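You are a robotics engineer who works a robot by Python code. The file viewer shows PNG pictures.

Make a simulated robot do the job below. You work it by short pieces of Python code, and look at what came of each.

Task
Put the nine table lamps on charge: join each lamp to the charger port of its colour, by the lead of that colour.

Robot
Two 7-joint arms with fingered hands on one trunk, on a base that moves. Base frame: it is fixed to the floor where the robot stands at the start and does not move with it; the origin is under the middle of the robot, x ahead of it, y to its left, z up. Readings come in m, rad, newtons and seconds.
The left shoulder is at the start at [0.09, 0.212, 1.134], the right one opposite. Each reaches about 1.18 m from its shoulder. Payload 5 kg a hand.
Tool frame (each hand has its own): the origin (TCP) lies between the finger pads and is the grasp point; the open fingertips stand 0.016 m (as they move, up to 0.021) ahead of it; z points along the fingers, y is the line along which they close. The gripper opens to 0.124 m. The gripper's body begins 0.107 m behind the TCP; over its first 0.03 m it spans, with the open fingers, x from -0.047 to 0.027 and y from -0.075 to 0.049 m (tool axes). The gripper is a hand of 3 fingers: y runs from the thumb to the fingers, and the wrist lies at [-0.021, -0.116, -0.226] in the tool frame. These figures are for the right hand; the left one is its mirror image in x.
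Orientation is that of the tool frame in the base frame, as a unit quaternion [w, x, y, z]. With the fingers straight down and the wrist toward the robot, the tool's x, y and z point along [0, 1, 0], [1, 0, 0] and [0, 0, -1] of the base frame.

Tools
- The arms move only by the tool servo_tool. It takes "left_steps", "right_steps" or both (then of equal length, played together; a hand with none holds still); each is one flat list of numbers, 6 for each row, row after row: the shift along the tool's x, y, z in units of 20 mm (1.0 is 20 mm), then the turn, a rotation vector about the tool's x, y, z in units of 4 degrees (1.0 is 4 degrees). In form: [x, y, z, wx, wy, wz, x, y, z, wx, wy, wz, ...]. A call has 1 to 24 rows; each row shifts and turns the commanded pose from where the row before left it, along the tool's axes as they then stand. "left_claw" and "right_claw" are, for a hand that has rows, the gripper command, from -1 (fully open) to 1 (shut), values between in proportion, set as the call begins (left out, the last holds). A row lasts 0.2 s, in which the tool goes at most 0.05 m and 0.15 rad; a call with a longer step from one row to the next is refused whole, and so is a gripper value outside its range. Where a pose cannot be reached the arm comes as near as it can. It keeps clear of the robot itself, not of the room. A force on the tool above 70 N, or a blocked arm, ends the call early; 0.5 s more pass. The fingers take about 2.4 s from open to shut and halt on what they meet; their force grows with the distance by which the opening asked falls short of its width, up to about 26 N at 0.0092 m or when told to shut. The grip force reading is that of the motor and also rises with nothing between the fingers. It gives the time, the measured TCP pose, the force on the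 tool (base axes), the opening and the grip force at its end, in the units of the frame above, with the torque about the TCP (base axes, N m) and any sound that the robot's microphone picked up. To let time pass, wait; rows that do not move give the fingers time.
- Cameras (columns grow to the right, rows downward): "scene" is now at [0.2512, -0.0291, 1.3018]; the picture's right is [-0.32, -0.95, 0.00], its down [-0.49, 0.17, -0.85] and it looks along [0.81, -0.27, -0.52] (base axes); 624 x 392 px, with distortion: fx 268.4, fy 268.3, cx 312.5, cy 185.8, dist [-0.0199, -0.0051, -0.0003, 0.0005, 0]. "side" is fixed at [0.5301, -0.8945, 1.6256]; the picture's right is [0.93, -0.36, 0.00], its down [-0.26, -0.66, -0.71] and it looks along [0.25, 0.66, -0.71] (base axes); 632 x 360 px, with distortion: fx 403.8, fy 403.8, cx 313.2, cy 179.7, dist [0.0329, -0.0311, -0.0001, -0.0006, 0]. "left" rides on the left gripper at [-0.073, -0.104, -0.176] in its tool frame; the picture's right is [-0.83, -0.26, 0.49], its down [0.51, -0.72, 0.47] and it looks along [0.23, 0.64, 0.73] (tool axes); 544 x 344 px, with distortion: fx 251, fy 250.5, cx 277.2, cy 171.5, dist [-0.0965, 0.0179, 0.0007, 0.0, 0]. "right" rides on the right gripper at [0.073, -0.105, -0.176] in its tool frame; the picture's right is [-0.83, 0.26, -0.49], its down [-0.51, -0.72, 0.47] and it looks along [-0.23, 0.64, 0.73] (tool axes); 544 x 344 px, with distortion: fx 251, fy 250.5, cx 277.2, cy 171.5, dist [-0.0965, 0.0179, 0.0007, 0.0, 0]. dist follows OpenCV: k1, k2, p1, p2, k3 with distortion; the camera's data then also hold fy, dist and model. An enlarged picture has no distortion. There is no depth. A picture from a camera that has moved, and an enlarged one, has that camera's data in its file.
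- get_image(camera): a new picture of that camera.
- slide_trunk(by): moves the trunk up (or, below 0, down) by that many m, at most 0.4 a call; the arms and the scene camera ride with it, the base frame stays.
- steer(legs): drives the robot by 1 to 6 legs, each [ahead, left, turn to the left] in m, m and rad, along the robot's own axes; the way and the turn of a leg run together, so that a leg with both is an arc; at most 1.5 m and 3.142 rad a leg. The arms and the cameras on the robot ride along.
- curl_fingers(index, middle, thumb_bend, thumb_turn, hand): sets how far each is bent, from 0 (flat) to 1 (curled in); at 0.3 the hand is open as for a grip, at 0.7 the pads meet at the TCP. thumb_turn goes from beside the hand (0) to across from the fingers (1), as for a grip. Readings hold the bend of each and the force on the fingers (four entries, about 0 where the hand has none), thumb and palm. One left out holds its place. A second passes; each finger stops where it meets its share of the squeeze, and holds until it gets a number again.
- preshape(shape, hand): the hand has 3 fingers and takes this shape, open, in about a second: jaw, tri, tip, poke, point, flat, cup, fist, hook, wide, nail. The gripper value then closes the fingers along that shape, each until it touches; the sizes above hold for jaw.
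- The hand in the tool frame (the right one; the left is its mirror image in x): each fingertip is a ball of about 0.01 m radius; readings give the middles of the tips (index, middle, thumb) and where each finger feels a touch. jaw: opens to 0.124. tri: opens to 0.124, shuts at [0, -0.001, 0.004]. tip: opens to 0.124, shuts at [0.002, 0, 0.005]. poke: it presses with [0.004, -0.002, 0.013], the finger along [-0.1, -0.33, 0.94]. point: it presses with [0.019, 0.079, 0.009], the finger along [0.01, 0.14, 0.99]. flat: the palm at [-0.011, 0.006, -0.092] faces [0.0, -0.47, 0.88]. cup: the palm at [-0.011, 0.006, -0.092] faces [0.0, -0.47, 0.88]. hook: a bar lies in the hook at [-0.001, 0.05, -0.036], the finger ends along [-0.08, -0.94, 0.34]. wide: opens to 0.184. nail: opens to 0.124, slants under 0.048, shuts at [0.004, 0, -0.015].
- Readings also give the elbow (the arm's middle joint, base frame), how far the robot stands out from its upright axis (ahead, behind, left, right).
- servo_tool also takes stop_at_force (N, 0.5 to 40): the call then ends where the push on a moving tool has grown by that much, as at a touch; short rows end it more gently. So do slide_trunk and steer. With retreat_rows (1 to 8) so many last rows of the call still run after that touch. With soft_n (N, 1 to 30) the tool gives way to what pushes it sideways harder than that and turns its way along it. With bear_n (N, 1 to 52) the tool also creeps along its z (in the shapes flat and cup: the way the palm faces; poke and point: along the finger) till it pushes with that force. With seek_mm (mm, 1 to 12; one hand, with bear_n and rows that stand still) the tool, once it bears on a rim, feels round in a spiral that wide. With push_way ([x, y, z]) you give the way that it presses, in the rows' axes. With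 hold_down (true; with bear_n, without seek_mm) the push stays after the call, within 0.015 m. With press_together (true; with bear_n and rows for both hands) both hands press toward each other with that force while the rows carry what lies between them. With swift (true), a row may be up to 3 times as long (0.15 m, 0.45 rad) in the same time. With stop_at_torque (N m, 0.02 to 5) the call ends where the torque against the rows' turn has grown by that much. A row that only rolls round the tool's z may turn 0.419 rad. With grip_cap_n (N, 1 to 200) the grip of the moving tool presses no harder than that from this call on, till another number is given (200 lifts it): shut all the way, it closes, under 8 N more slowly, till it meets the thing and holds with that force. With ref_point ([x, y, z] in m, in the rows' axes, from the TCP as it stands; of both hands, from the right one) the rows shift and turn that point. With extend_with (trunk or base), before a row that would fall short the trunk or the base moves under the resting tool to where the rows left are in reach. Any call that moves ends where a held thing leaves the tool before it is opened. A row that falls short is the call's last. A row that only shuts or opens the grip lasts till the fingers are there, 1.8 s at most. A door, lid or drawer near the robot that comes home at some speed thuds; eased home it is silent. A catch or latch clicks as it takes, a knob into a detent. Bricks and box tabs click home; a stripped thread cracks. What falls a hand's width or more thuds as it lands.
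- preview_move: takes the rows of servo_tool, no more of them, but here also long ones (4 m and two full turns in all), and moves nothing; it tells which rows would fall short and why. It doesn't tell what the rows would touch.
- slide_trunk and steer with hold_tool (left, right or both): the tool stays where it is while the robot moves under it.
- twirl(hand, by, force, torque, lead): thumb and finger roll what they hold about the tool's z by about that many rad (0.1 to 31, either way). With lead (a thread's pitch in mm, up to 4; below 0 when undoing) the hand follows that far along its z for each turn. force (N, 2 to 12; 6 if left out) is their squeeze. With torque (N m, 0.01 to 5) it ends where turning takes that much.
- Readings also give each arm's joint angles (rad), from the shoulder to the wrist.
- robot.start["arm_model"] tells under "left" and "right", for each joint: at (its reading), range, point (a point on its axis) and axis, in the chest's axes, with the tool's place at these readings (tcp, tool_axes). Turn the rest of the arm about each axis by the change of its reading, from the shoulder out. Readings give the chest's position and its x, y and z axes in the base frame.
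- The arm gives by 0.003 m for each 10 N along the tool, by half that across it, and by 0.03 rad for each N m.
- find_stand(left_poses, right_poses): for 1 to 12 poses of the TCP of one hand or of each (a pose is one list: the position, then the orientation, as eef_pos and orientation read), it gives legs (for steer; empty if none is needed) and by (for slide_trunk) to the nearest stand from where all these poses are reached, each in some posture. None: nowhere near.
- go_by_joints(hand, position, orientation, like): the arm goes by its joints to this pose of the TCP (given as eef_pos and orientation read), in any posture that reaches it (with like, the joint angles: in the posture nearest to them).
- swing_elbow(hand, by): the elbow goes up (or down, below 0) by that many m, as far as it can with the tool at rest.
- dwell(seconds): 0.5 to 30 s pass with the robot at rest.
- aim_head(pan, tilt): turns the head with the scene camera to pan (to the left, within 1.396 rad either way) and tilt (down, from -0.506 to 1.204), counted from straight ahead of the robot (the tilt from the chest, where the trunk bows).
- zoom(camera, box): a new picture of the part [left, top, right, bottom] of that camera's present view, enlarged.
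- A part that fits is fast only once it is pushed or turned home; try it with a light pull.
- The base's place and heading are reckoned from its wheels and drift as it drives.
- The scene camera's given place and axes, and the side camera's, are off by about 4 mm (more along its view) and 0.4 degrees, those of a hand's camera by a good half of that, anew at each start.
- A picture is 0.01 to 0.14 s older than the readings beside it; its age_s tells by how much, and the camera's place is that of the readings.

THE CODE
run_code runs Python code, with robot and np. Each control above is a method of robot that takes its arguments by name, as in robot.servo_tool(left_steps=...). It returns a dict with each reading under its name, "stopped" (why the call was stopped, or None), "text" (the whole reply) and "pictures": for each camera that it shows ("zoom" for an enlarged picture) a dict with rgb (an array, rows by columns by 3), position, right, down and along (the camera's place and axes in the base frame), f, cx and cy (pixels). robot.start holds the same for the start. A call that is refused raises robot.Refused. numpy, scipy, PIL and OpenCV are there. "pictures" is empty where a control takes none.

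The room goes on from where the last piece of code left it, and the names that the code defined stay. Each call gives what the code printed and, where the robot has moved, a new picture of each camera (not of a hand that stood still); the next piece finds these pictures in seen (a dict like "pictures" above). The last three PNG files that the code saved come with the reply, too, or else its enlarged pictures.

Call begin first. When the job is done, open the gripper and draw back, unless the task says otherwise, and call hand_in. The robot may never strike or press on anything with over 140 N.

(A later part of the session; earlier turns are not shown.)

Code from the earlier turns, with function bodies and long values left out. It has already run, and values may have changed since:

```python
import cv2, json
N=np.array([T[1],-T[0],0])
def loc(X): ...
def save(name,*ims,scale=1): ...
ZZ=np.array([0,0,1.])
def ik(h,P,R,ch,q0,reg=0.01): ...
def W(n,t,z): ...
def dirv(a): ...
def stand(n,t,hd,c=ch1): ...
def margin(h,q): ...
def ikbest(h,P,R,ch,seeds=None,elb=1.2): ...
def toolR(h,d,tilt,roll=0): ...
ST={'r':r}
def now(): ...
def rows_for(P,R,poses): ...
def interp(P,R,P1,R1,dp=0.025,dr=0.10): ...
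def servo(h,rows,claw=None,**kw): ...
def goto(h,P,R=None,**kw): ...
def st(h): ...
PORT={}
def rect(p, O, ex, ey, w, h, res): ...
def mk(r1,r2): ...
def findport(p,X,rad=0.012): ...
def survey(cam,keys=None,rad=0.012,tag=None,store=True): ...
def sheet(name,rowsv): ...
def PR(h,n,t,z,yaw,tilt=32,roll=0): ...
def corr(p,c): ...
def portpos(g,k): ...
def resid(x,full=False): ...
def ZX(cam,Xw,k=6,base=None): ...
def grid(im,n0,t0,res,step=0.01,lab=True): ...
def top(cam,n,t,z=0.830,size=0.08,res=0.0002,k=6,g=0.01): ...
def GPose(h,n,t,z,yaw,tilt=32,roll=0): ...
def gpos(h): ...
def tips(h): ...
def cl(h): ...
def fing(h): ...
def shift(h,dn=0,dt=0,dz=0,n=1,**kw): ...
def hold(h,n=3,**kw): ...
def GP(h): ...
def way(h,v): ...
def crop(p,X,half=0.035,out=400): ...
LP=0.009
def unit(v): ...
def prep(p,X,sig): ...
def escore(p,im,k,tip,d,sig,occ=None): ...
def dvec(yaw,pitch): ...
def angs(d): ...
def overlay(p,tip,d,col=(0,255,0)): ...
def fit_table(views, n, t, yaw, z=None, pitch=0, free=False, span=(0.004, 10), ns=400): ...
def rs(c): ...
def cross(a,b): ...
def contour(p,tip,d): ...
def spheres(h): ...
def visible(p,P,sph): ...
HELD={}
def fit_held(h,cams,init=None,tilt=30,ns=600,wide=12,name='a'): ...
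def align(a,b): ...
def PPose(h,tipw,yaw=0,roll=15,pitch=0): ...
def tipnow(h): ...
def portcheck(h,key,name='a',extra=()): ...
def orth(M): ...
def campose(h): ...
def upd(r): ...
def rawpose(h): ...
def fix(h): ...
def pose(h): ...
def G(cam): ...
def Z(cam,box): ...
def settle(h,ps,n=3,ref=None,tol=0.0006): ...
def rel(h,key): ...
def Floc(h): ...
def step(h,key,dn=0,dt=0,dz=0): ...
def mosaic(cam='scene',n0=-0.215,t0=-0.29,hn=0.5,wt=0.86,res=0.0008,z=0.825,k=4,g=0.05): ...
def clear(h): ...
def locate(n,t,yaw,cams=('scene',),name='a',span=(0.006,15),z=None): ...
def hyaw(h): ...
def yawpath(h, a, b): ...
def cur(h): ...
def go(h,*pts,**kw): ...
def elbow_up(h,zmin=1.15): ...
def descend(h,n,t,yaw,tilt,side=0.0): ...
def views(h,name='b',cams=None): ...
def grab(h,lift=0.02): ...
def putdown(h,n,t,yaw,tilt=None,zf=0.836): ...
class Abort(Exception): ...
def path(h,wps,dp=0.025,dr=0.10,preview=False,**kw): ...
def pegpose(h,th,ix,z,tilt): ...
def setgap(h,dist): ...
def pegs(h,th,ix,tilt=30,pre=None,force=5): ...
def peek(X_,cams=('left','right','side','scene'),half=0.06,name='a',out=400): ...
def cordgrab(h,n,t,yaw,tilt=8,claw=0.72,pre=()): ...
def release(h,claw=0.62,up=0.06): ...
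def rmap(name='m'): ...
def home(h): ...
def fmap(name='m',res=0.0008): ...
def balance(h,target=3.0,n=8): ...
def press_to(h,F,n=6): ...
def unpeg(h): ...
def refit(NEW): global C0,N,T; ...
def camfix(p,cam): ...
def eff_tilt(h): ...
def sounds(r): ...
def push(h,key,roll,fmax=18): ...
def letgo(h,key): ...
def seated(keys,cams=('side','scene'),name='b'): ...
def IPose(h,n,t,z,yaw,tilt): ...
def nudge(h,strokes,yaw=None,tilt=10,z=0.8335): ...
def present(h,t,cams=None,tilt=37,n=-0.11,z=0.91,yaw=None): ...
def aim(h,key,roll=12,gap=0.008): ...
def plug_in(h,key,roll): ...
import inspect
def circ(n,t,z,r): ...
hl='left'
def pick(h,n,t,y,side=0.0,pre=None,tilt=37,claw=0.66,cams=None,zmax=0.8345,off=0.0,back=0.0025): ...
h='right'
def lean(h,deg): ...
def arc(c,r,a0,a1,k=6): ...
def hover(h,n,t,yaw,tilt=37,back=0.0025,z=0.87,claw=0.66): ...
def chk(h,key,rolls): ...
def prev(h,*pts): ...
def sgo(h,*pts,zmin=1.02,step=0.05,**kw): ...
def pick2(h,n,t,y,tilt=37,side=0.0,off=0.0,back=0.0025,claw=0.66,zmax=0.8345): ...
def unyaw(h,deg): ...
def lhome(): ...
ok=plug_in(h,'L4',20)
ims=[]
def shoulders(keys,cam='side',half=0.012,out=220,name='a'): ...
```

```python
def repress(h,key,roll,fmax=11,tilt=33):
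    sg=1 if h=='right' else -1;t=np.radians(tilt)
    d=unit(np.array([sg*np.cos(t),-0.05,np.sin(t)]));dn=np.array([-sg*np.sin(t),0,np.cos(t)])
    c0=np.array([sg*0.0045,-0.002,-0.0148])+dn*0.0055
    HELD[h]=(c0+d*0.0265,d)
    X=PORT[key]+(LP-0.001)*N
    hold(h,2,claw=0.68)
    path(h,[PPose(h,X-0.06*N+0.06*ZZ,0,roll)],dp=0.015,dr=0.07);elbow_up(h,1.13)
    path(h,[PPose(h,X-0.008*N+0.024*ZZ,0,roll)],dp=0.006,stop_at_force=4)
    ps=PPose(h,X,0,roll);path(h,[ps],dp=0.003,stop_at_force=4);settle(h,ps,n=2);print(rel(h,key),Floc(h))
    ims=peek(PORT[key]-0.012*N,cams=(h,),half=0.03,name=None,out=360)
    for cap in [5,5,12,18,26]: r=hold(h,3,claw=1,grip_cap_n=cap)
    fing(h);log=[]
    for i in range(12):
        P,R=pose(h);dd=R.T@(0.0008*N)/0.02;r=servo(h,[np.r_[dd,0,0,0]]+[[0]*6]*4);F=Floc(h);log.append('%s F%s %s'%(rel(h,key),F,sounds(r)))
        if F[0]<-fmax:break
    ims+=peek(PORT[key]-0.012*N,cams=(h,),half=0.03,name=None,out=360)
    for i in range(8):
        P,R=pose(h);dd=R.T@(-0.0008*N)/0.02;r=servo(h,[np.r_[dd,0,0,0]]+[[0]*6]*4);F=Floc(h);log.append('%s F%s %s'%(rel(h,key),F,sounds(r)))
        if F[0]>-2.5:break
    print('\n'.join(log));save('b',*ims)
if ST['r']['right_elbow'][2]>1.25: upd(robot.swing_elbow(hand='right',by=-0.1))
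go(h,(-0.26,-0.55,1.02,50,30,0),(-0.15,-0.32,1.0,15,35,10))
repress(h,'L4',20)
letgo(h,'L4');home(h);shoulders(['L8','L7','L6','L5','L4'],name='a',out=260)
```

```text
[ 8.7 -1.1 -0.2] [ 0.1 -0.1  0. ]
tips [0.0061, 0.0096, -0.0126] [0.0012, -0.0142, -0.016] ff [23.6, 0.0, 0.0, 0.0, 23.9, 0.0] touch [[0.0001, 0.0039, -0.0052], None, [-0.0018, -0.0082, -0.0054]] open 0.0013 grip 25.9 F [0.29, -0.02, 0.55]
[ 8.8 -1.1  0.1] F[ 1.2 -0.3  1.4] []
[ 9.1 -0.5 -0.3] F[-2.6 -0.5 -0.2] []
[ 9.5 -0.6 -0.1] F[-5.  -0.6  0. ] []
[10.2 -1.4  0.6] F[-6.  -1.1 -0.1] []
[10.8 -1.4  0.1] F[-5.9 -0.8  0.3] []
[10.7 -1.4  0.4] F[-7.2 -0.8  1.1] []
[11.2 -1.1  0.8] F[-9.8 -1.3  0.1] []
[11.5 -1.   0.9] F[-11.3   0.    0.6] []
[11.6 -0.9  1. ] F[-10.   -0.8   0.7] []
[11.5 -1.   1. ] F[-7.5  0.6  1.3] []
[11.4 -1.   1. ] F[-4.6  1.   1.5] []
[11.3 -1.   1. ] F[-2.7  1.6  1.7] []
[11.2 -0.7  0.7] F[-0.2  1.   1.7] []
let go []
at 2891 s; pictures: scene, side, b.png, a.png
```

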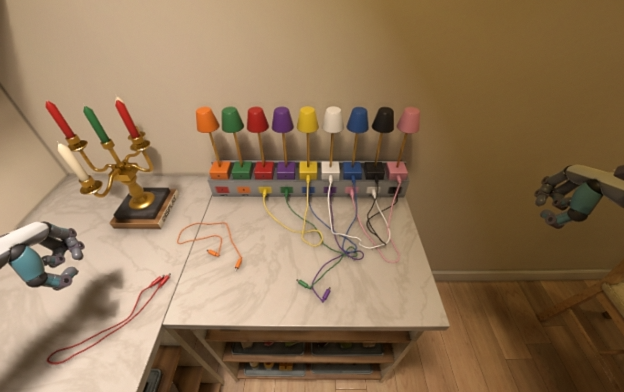

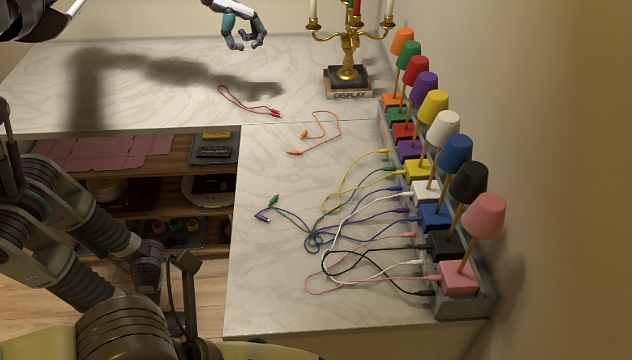

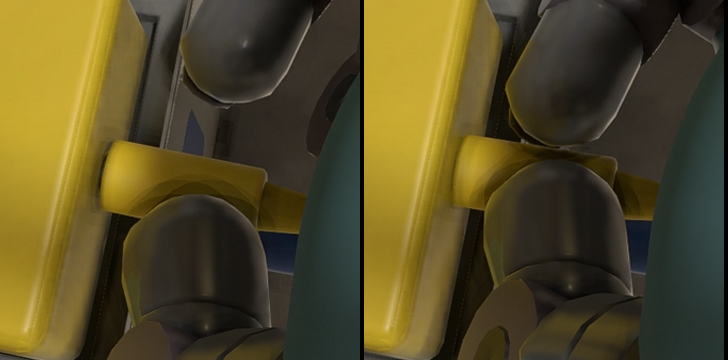

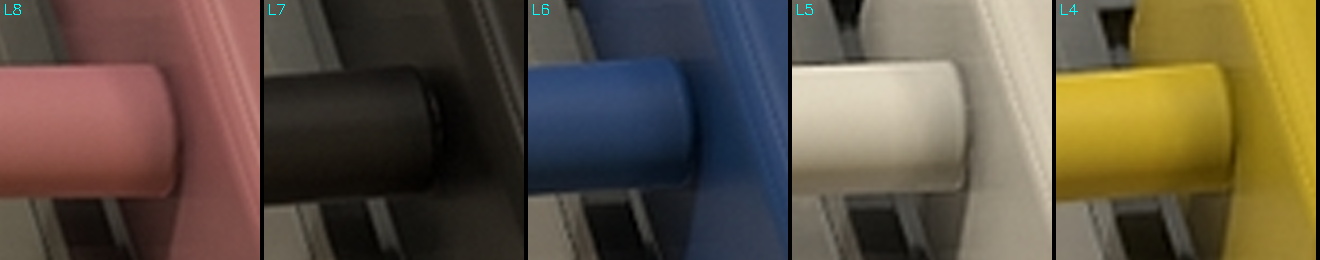

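```python
src=inspect.getsource(push)
src=src.replace("""        stp(0.0007)
        for i in range(10):
            e,F,s=stp(-0.001 if Floc(h)[0]<-1.5 else -0.0006)
            if F[0]>1.0:break
        log.append('held a pull of %.1f N'%F[0]);stp(0.0005)""","""        for i in range(7):
            e,F,s=stp(0.0009)
            if F[0]<-10.5:break
        log.append('at the stop with %.1f N'%-F[0])
        for i in range(12):
            e,F,s=stp(-0.001 if Floc(h)[0]<-3 else -0.0005)
            if F[0]>0.6:break
        log.append('held a pull of %.1f N'%F[0]);stp(0.0005)""")
exec(src);PUSH_SRC=src
if ST['r']['right_elbow'][2]>1.25: upd(robot.swing_elbow(hand='right',by=-0.1))
go(h,(-0.26,-0.55,1.02,50,30,0),(-0.16,-0.26,1.0,20,30,10))
def ppre(h,key,roll,tilt):
    sg=1 if h=='right' else -1;t=np.radians(tilt)
    d=unit(np.array([sg*np.cos(t),-0.05,np.sin(t)]));dn=np.array([-sg*np.sin(t),0,np.cos(t)])
    HELD[h]=(np.array([sg*0.0045,-0.002,-0.0148])+dn*0.0055+d*0.0265,d)
ppre(h,'C3',16,30);X=PORT['C3']+(LP-0.001)*N
path(h,[PPose(h,X-0.06*N+0.06*ZZ,0,16)],dp=0.015,dr=0.07);st(h)
peek(PORT['C3']-0.04*N+0.05*ZZ,cams=('side',h),half=0.08,out=480);
```

```text
right tcp [-0.0739 -0.2247  0.9102] q [ 1.36  0.15 -1.39  1.44  0.56 -1.87  3.  ] elb [-0.37 -0.56  1.12] F [-0.1, -0.3, 0.2] open 0.0203 ff 0.0 chest z 1.3456
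at 2903 s; pictures: scene, right, side, a.png
```

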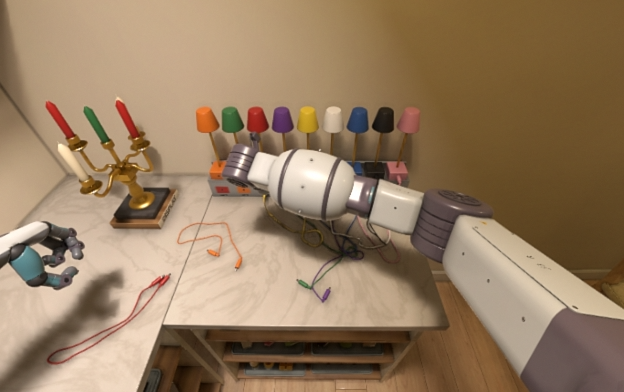

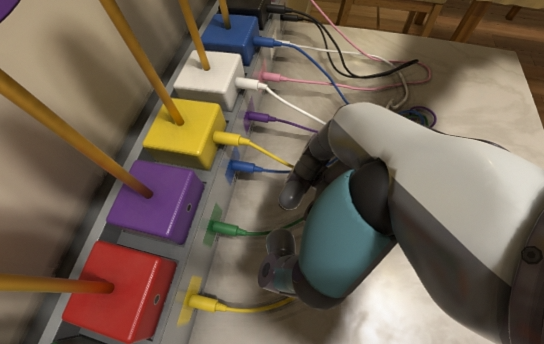

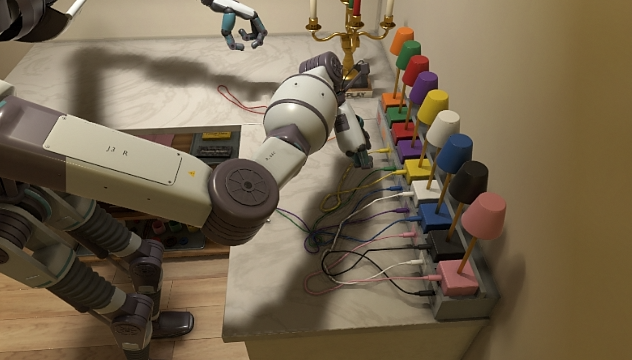

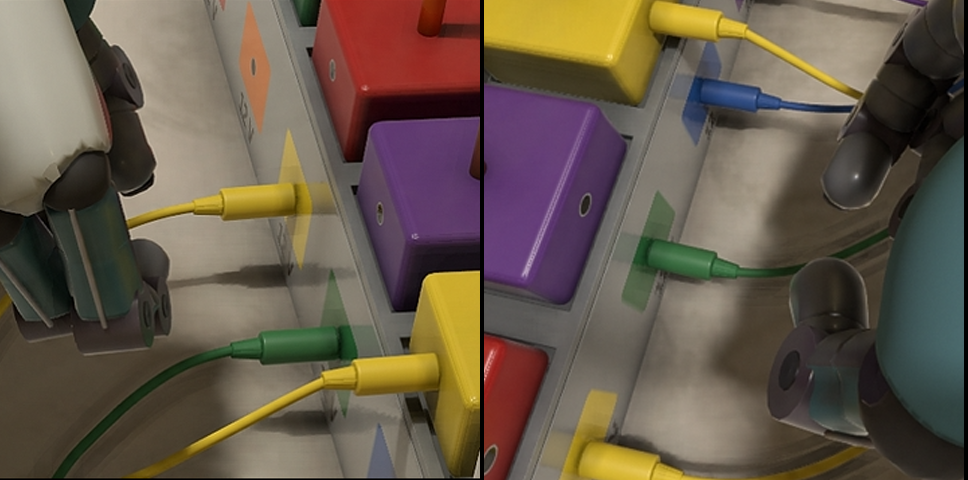

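```python
home(h)
sgo(hl,(-0.28,0.03,1.0,-50,25,0),(-0.14,-0.19,0.97,-12,30,10),step=0.1)
repress(hl,'C3',16,tilt=30);letgo(hl,'C3');st(hl);print(cl(hl))
repress(hl,'C2',14,tilt=30);letgo(hl,'C2')
lhome();upd(robot.swing_elbow(hand=hl,by=float(min(0,1.32-ST['r']['left_elbow'][2]))))
shoulders(['C8','C7','C6','C5','C4','C3','C2'],name='a',out=200)
```

```text
left tcp [-0.1348 -0.1913  0.9553] q [ 1.65  0.66 -1.75  1.96  0.72 -1.66  2.95] elb [-0.41  0.16  1.26] F [-0.9, -0.7, 0.6] open 0.0197 ff 0.1 chest z 1.3463
{'table': 0.243, 'lamps': 0.153, 'candles': 0.15, 'shelf': 0.295}
[7.9 0.5 0.1] [ 0.1 -0.   0. ]
tips [-0.0059, 0.0113, -0.0127] [-0.0028, -0.0148, -0.0142] ff [23.1, 0.0, 0.1, 0.0, 21.6, 0.1] touch [[-0.0005, 0.0044, -0.0051], None, [0.0014, -0.008, -0.0048]] open 0.0005 grip 26.0 F [0.56, 0.62, 0.34]
[8.1 0.6 0.5] F[-2.3  1.4  0.1] []
[8.2 0.5 0.5] F[-5.2  2.1 -0.2] []
[8.2 0.5 0.5] F[-5.3  2.1 -0. ] []
[ 6.7  0.8 -0.4] F[-6.2  1.6 -0.2] []
[ 6.9  0.7 -0.4] F[-7.8  2.5  0.1] []
[ 9.1  0.4 -0.1] F[-8.3  2.8  0.3] []
[ 9.1  0.4 -0.2] F[-10.3   1.4   1.4] []
[ 9.2  0.6 -0. ] F[-12.8   1.6  -0.3] []
[ 9.2  0.6 -0.1] F[-10.4   1.7   1.5] []
[9.5 0.5 0.1] F[-8.3  1.3 -0. ] []
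[9.3 0.3 0.3] F[-5.5  0.7  0. ] []
[9.2 0.1 0.3] F[-3.4  0.2  0. ] []
[ 9.  -0.3  0.2] F[-2.8  0.5  1.1] []
[8.8 0.5 0.5] F[-1.5 -0.8  0.1] []
let go []
left tcp [-0.0705 -0.2258  0.9095] q [ 1.35  0.49 -1.37  1.67  0.59 -1.78  2.92] elb [-0.41  0.09  1.14] F [0.8, -0.4, 0.0] open 0.0202 ff 0.0 chest z 1.3458
{'table': 0.205, 'lamps': 0.07, 'candles': 0.173, 'shelf': 0.426}
[8.1 0.3 0.2] [ 0.2 -0.1 -0.3]
tips [-0.0061, 0.0104, -0.0131] [-0.0031, -0.0157, -0.0157] ff [10.8, 0.0, 0.0, 0.1, 10.0, 0.1] touch [[-0.0019, 0.0027, -0.0062], None, [-0.0005, -0.0088, -0.0069]] open 0.0022 grip 11.0 F [-0.23, 0.41, 0.23]
[8.5 0.7 0.4] F[-2.2  0.7  0.2] []
[9.9 0.9 0.2] F[-2.4  0.6  0.1] []
[10.1  0.6 -0. ] F[-3.9 -0.1  0.2] []
[10.1  0.5 -0.1] F[-5.8  0.1 -0.1] []
[10.1  0.5 -0.1] F[-5.9  0.5 -0.3] []
[10.2  0.5 -0.2] F[-8.6  0.5  0. ] []
[9.7 0.4 0.2] F[-10.5   0.5   0. ] []
[9.7 0.4 0.2] F[-11.1   0.6  -0. ] []
[9.6 0.4 0.3] F[-9.   0.3  0. ] []
[9.7 0.4 0.3] F[-8.9  0.   0.1] []
[9.6 0.3 0.3] F[-6.2  0.2 -0.1] []
[9.4 0.2 0.2] F[-3.6  0.2  0.3] []
[10.1  0.5 -0.2] F[-4.2  0.2 -0.1] []
[10.1  0.6 -0.2] F[-3.1 -0.1 -0.1] []
[10.   0.5 -0.2] F[-1.4 -0.   0.1] []
let go []
left tcp [-0.3954  0.1683  1.0158] q [ 1.32  1.93 -1.47  2.32  0.96 -0.51  1.23] elb [-0.91  0.36  1.4 ] F [0.8, -0.2, -0.5] open 0.0204 ff 0.1 chest z 1.3399
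{'table': 0.307, 'lamps': 0.479, 'candles': 0.256, 'shelf': 0.053}
at 3005 s; pictures: scene, right, side, b.png, a.png
```

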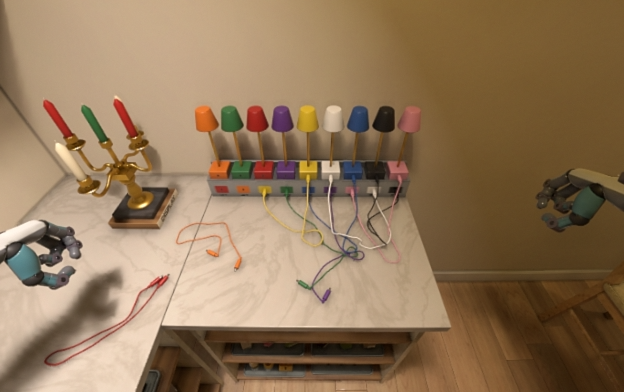

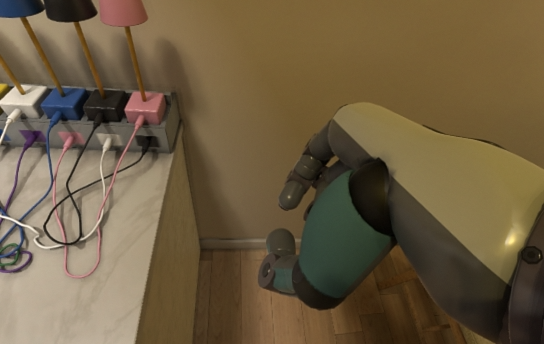

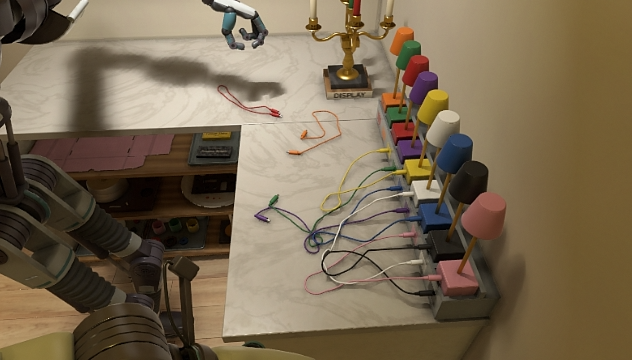

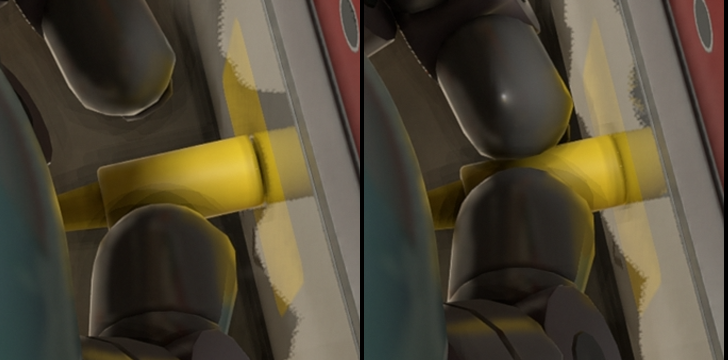

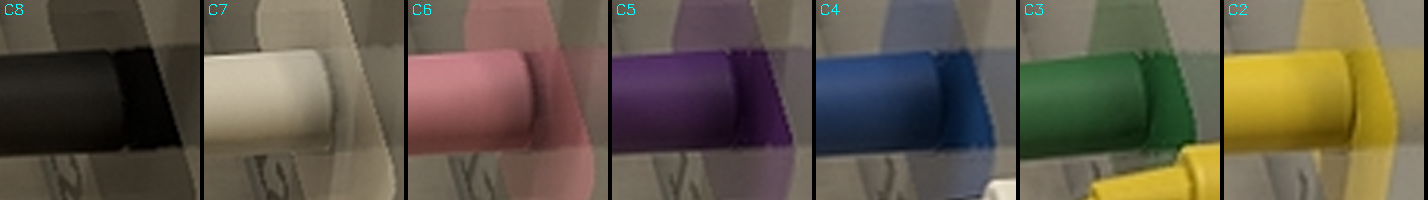

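```python
if ST['r']['right_elbow'][2]>1.25: upd(robot.swing_elbow(hand='right',by=-0.1))
ok=pick(h,-0.329,-0.291,56,pre=[(-0.28,-0.55,1.0,70,20,0)],tilt=20);print(ok)
if ok:
    go(h,(-0.34,-0.24,0.87,90,20,0),(-0.35,-0.16,0.87,120,20,0),dp=0.005,dr=0.06,stop_at_force=3);hold(h,2);print(Floc(h))
    peek(W(-0.25,-0.35,0.835),cams=('scene','side','left'),half=0.13,out=440,name='c')
```

```text
plug middle [-0.3316 -0.2898] yaw 56.7 score 47
right tcp [-0.3298 -0.2896  0.8533] q [ 1.56  0.46 -2.03  2.2   0.36 -1.65  2.66] elb [-0.38 -0.71  1.2 ] F [-0.1, 0.1, -0.2] open 0.0203 ff 0.1 chest z 1.3469
{'table': 0.144, 'lamps': 0.316, 'candles': 0.439, 'shelf': 0.786}
STOPPED stopped in row 15 (right hand): the force on the tool changed by as much as was asked; the commanded pose now lies on the row's line, as far along as 
down at [-0.3346 -0.292   0.8322]
tips [0.0052, 0.02, -0.014] [0.0036, -0.0217, -0.0161] ff [0.1, 0.0, 0.1, 0.1, 0.5, 0.0] touch [None, None, [-0.0015, -0.0142, -0.006]] open 0.0208 grip 0.1 F [-0.09, 0.31, 0.8]
tips [0.0059, 0.0099, -0.0141] [0.0031, -0.0138, -0.0163] ff [11.9, 0.1, 0.0, 0.0, 11.7, 0.0] touch [[0.0041, 0.0029, -0.009], None, [0.0051, -0.0092, -0.0102]] open 0.0012 grip 11.2 F [-0.3, 0.32, -0.38]
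True
[0.1 0.1 0. ]
at 3039 s; pictures: scene, right, side, a.png, b.png, c.png
```

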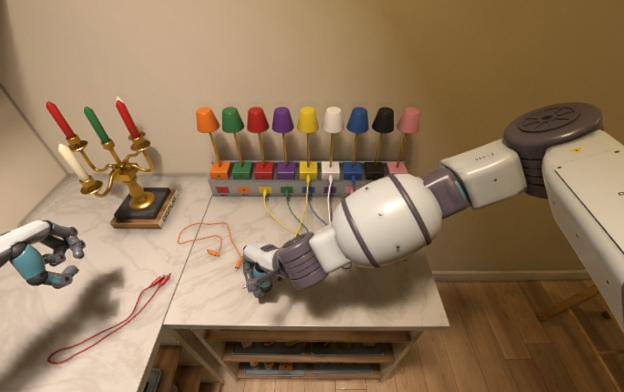

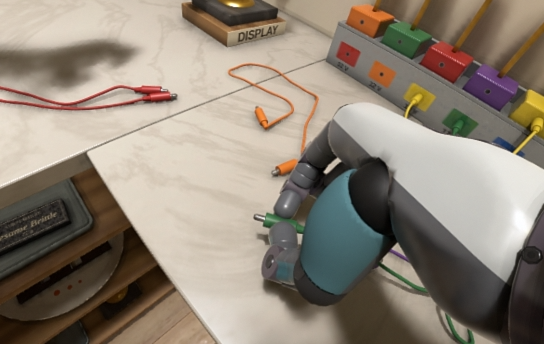

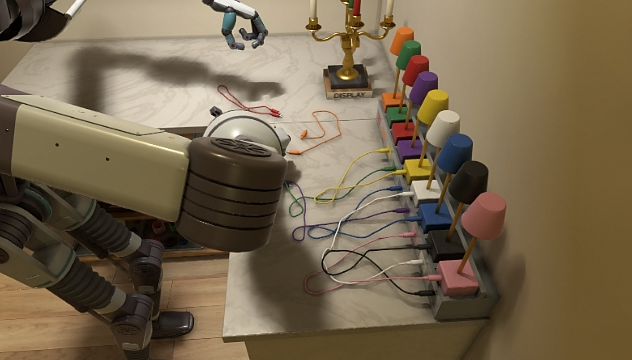

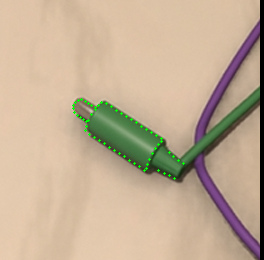

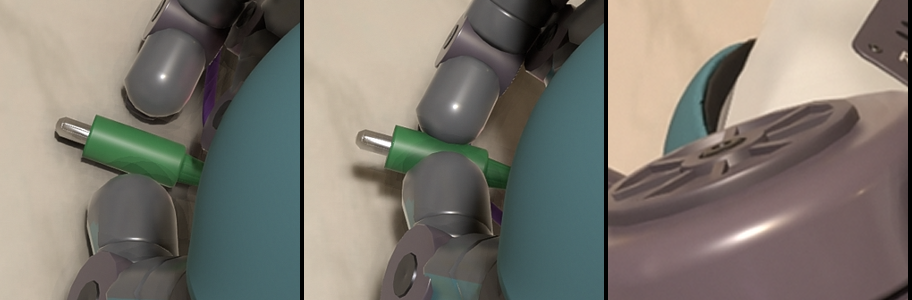

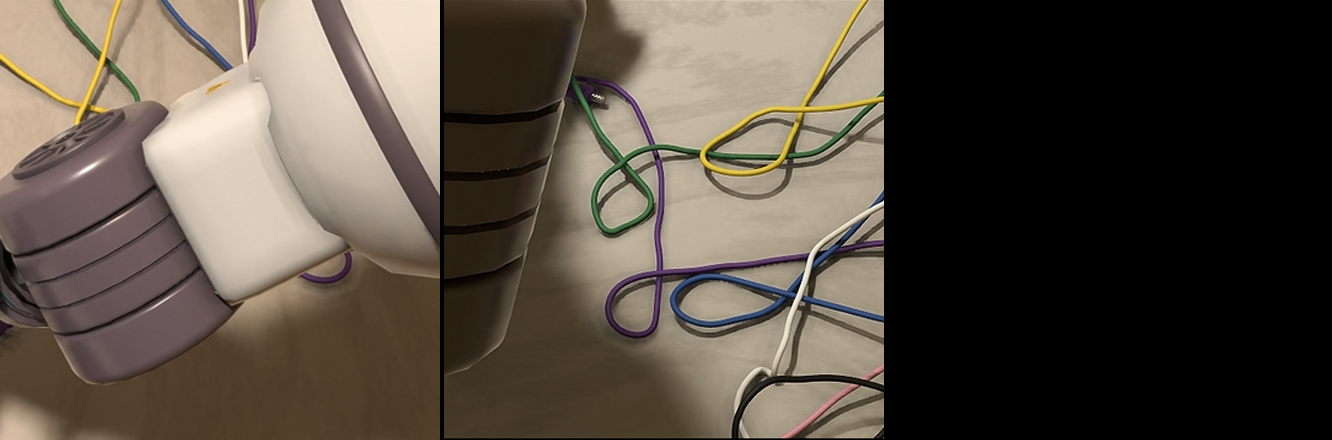

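```python
go(h,(-0.35,-0.13,0.94,125,20,0),(-0.33,-0.03,0.95,130,20,0),dp=0.006,dr=0.06,stop_at_force=3);hold(h,2);print(Floc(h));st(h)
peek(W(-0.28,-0.25,0.835),cams=('scene','side','left'),half=0.15,out=440,name='c');
```

```text
[-0.2  0.1 -0.3]
right tcp [-0.3317 -0.0268  0.9352] q [ 1.87  0.16 -2.05  1.88  0.73 -0.61  1.65] elb [-0.32 -0.57  1.34] F [-0.7, -2.0, 0.7] open 0.0015 ff 11.7 chest z 1.3477
at 3048 s; pictures: scene, right, side, c.png
```

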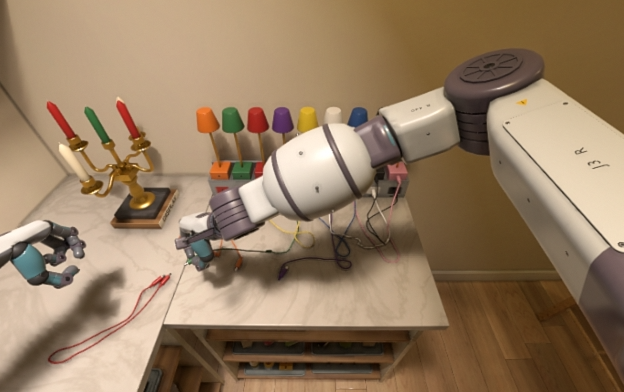

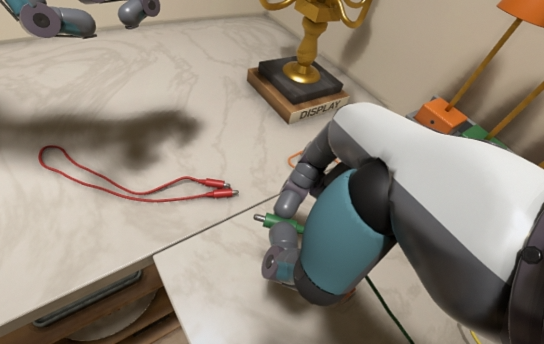

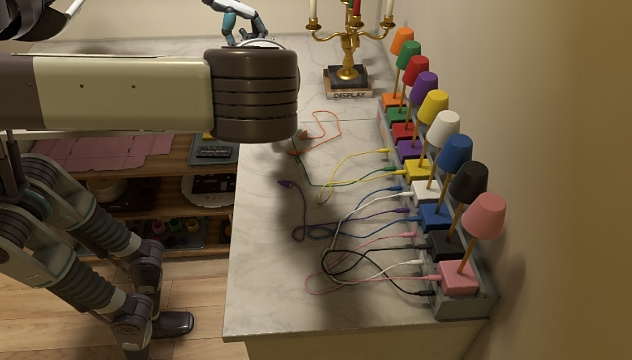

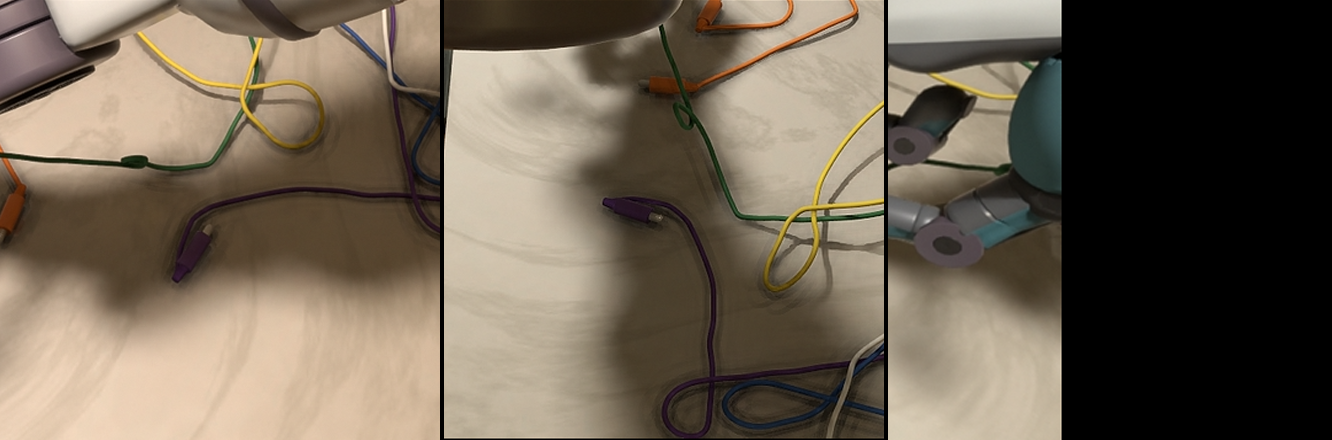

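```python
go(h,(-0.36,-0.115,0.89,170,20,0),dp=0.008,dr=0.07);st(h);print(cl(h))
putdown(h,-0.365,-0.125,175,20,zf=0.833)
go(h,(-0.31,-0.25,0.96,130,20,0));home(h);fmap()
```

```text
right tcp [-0.3614 -0.1147  0.8741] q [ 1.78  0.28 -2.07  1.75  1.87 -0.42 -0.1 ] elb [-0.34 -0.63  1.29] F [-1.0, -0.8, -0.3] open 0.0015 ff 11.6 chest z 1.3476
{'table': 0.167, 'lamps': 0.216, 'candles': 0.334, 'shelf': 0.735}
STOPPED stopped in row 6 (right hand): the force on the tool changed by as much as was asked; the commanded pose now lies on the row's line, as far along as t
put [-0.3652 -0.1254  0.8321] []
at 3066 s; pictures: scene, right, side, m.png
```

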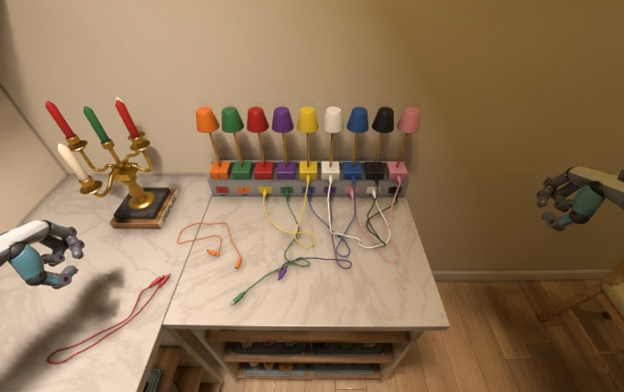

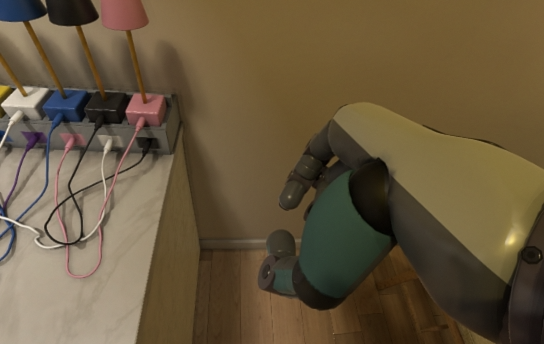

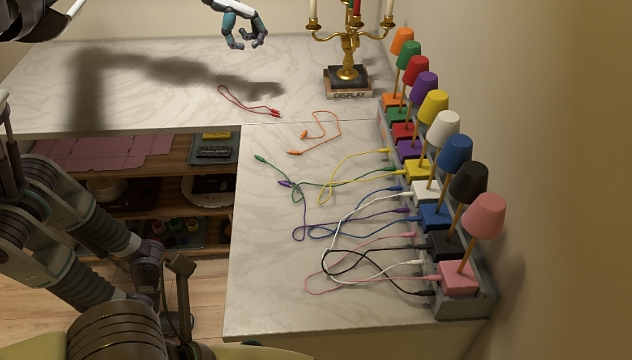

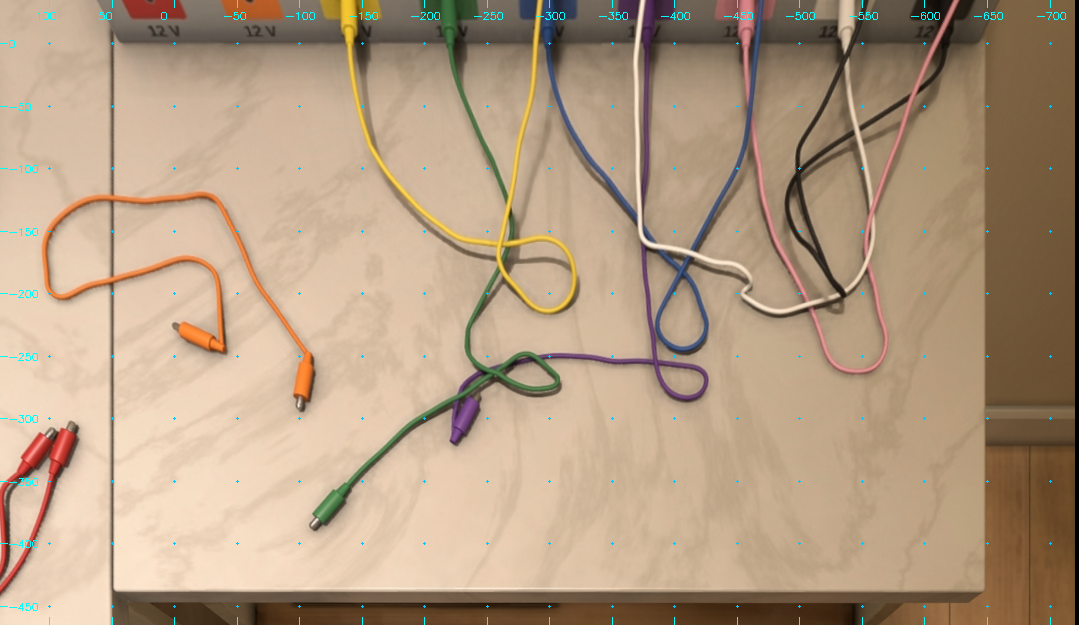

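```python
n,t,y=locate(-0.27,-0.103,171,name=None);tail=W(n,t,0)-dirv(y)*0.022
s1=[tuple(loc(tail+dirv(y)*0.033+dirv(y-90)*0.021)[:2])]+arc(tail,0.035,y-20,y+55,7)
n,t,y=locate(-0.372,-0.124,138,name=None);tail=W(n,t,0)-dirv(y)*0.022
s2=[tuple(loc(tail+dirv(y)*0.033+dirv(y-90)*0.021)[:2])]+arc(tail,0.035,y-20,y+70,8)
print(np.round(s1,3),np.round(s2,3))
if ST['r']['right_elbow'][2]>1.25: upd(robot.swing_elbow(hand='right',by=-0.1))
upd(robot.preshape(shape='poke',hand=h))
go(h,(-0.28,-0.55,1.0,85,12,0),(-0.30,-0.2,0.96,90,10,0))
nudge(h,[s1,s2]);go(h,(-0.30,-0.33,0.97,85,15,0));home(h);fmap()
```

```text
plug middle [-0.2725 -0.1038] yaw 169.9 score 50
plug middle [-0.3728 -0.124 ] yaw 143.0 score 44
[[-0.28  -0.081]
 [-0.281 -0.09 ]
 [-0.284 -0.097]
 [-0.286 -0.105]
 [-0.286 -0.112]
 [-0.284 -0.12 ]
 [-0.28  -0.126]
 [-0.276 -0.132]] [[-0.369 -0.101]
 [-0.374 -0.108]
 [-0.38  -0.113]
 [-0.385 -0.119]
 [-0.388 -0.126]
 [-0.39  -0.134]
 [-0.39  -0.142]
 [-0.388 -0.149]
 [-0.385 -0.156]]
STOPPED stopped in row 16 (right hand): the force on the tool changed by as much as was asked; the commanded pose now lies on the row's line, as far along as 
stroke at z 0.8306 end [-0.2763 -0.1318  0.8306] [ 0.   0.  -0.1]
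STOPPED stopped in row 16 (right hand): the force on the tool changed by as much as was asked; the commanded pose now lies on the row's line, as far along as 
stroke at z 0.8302 end [-0.3843 -0.156   0.8307] [ 0.4  0.2 -0.3]
at 3118 s; pictures: scene, right, side, m.png
```

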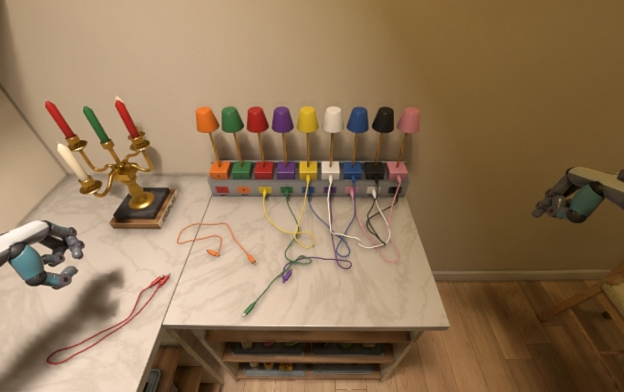

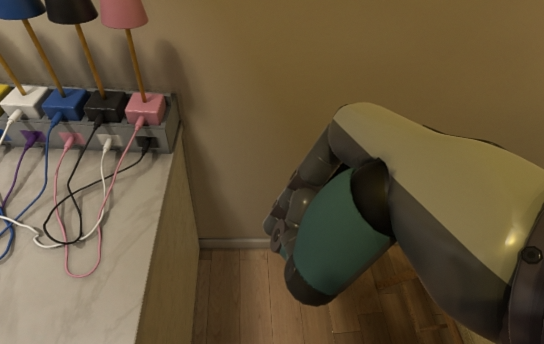

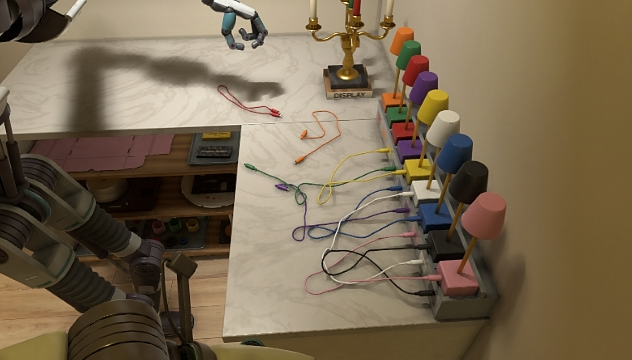

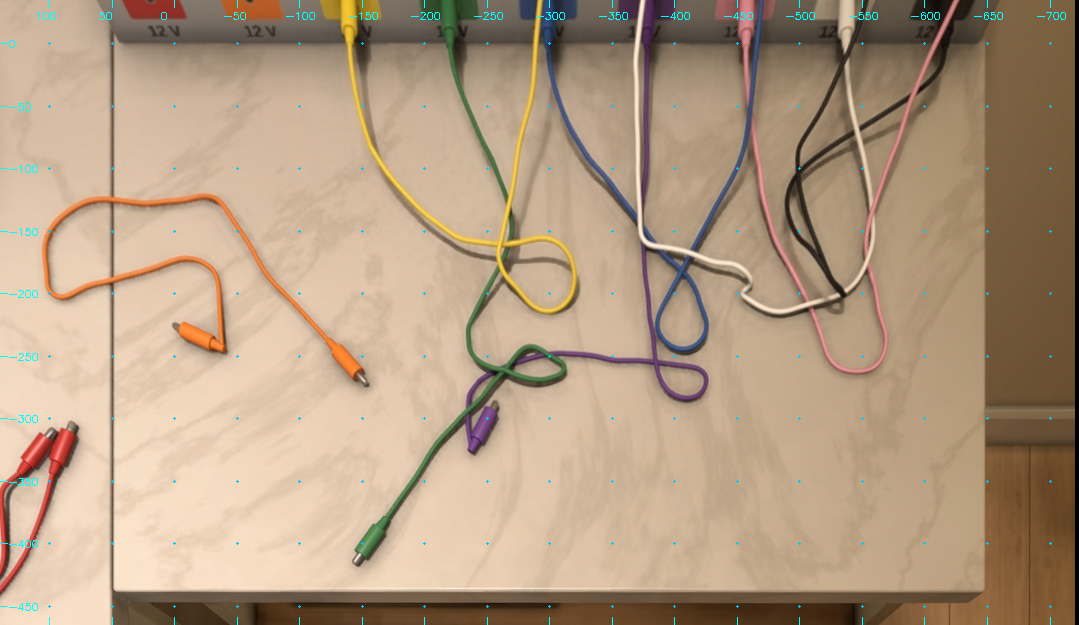

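```python
n,t,y=locate(-0.256,-0.140,-140)
sgo(hl,(-0.33,0.0,0.97,-90,20,0),(-0.29,-0.14,0.93,-125,30,0),(n,t,0.875,y,36,0),step=0.08)
ok=pick2(hl,n,t,y,tilt=36,back=0.004);print(ok)
```

```text
plug middle [-0.2572 -0.1391] yaw -138.1 score 47
left tcp [-0.2609 -0.1418  0.8596] q [ 1.5   1.01 -1.78  1.67  2.34 -0.66 -0.58] elb [-0.54  0.28  1.24] F [-0.6, 0.1, -1.2] open 0.0204 ff 0.0 chest z 1.3457
{'table': 0.122, 'lamps': 0.157, 'candles': 0.062, 'shelf': 0.223}
STOPPED stopped in row 17 (left hand): the force on the tool changed by as much as was asked; the commanded pose now lies on the row's line, as far along as t
down at [-0.254  -0.1367  0.8304]
tips [-0.0048, 0.0209, -0.0141] [-0.0026, -0.0212, -0.0169] ff [0.0, 0.1, 0.0, 0.1, 1.1, 0.0] touch [None, None, [0.0027, -0.0235, -0.0059]] open 0.0212 grip 0.0 F [-0.33, -0.05, 0.74]
tips [-0.0053, 0.0097, -0.014] [-0.0033, -0.0148, -0.0164] ff [10.9, 0.0, 0.1, 0.0, 10.7, 0.0] touch [[-0.0028, 0.0029, -0.0081], None, [-0.0026, -0.0083, -0.0089]] open 0.0022 grip 11.3 F [-0.13, 0.01, -0.26]
left tcp [-0.2579 -0.1408  0.8446] q [ 1.46  0.99 -1.76  1.64  2.34 -0.68 -0.6 ] elb [-0.54  0.28  1.23] F [0.0, -0.6, 0.0] open 0.0022 ff 11.4 chest z 1.3465
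True
at 3142 s; pictures: scene, left, side, a.png, b.png
```

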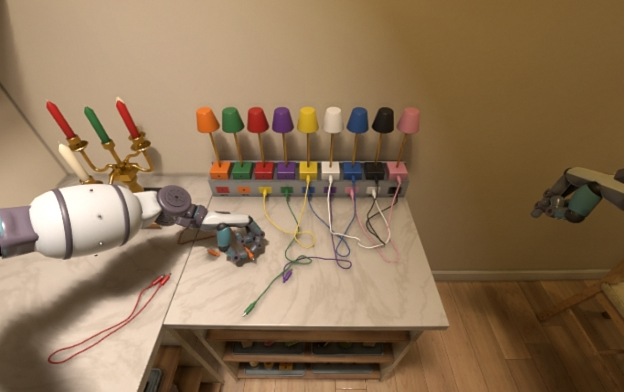

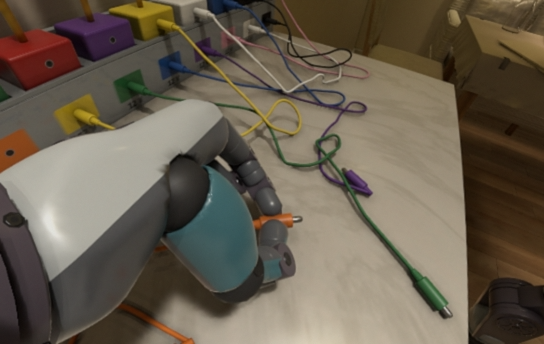

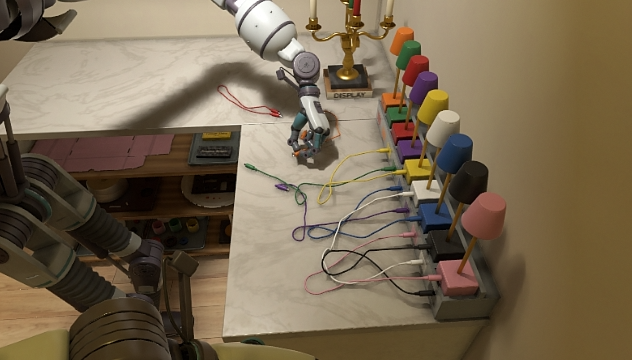

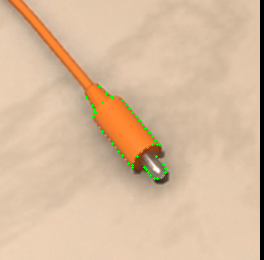

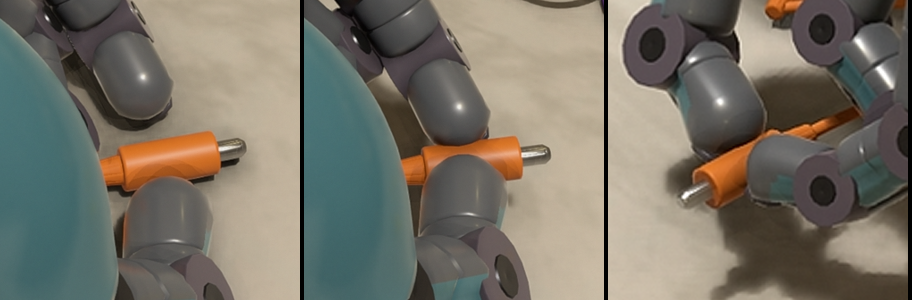

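```python
sgo(hl,(-0.27,-0.17,0.90,-110,36,0),(-0.19,-0.17,0.93,-70,36,0),(-0.12,-0.09,0.93,-25,36,5),dp=0.01,dr=0.06,step=0.08)
present(hl,float(loc(PORT['C1'])[1]),tilt=36,n=-0.10,z=0.93,cams=[hl,'side'],yaw=-12);st(hl);print(cl(hl));chk(hl,'C1',(12,))
```

```text
Traceback (most recent call last):
  File "code209", line 1, in <module>
    sgo(hl,(-0.27,-0.17,0.90,-110,36,0),(-0.19,-0.17,0.93,-70,36,0),(-0.12,-0.09,0.93,-25,36,5),dp=0.01,dr=0.06,step=0.08)
    ~~~^^^^^^^^^^^^^^^^^^^^^^^^^^^^^^^^^^^^^^^^^^^^^^^^^^^^^^^^^^^^^^^^^^^^^^^^^^^^^^^^^^^^^^^^^^^^^^^^^^^^^^^^^^^^^^^^^^^
  File "code189", line 7, in sgo
    go(h,tuple(a+(b-a)*i/k),**kw)
    ~~^^^^^^^^^^^^^^^^^^^^^^^^^^^
  File "code45", line 43, in go
    return path(h,w,**kw)
  File "code49", line 20, in path
    if bad and np.linalg.norm(pose(h)[0]-poses[min(i+24,len(poses))-1][0])>0.008: raise Abort(bad[0])
                                                                                  ^^^^^^^^^^^^^^^^^^^
Abort: left hand out of reach, approached as far as the arm can: row 4 (row 4: joint 3, 5 at its end (1 is at the shoulder); short by 0.007 m and 0.07 rad)
at 3148 s; pictures: scene, left, side
```

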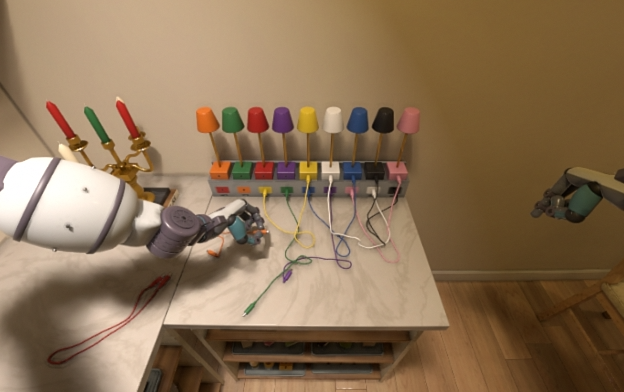

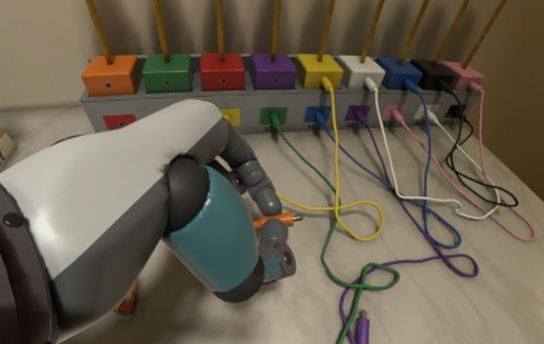

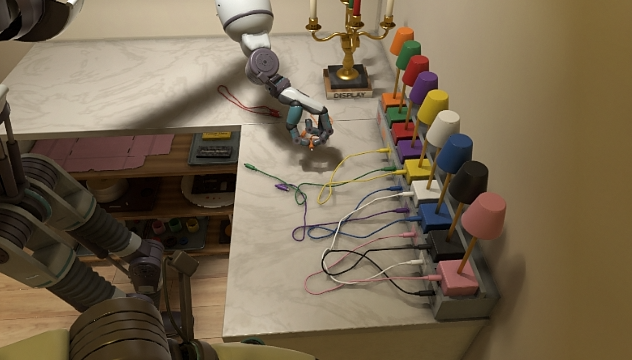

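```python
st(hl);print(cur(hl),cl(hl))
sgo(hl,(-0.27,-0.17,0.91,-130,34,0),dp=0.01,dr=0.05,step=0.08)
sgo(hl,(-0.27,-0.17,0.91,-130,12,0),dp=0.01,dr=0.05,step=0.08)
```

```text
left tcp [-0.2226 -0.1746  0.9014] q [ 2.07  0.87 -2.56  2.06  2.87  0.46 -0.28] elb [-0.48  0.25  1.39] F [-0.4, 0.0, -0.6] open 0.0017 ff 12.1 chest z 1.3469
[ -0.2241  -0.1689   0.9158 -86.8795  36.7609  -0.4511] {'table': 0.162, 'lamps': 0.263, 'candles': 0.161, 'shelf': 0.158}
left tcp [-0.2724 -0.1731  0.8943] q [ 1.8   1.   -2.13  1.85  2.34 -0.38 -0.39] elb [-0.52  0.28  1.31] F [-0.1, -0.7, -0.1] open 0.0017 ff 11.7 chest z 1.347
{'table': 0.163, 'lamps': 0.199, 'candles': 0.108, 'shelf': 0.168}
left tcp [-0.2696 -0.1703  0.8942] q [ 2.    0.93 -2.33  2.04  1.06 -0.32  0.74] elb [-0.5   0.27  1.37] F [0.0, 0.9, -0.2] open 0.0007 ff 11.5 chest z 1.3461
{'table': 0.195, 'lamps': 0.243, 'candles': 0.152, 'shelf': 0.152}
at 3155 s; pictures: scene, left, side
```

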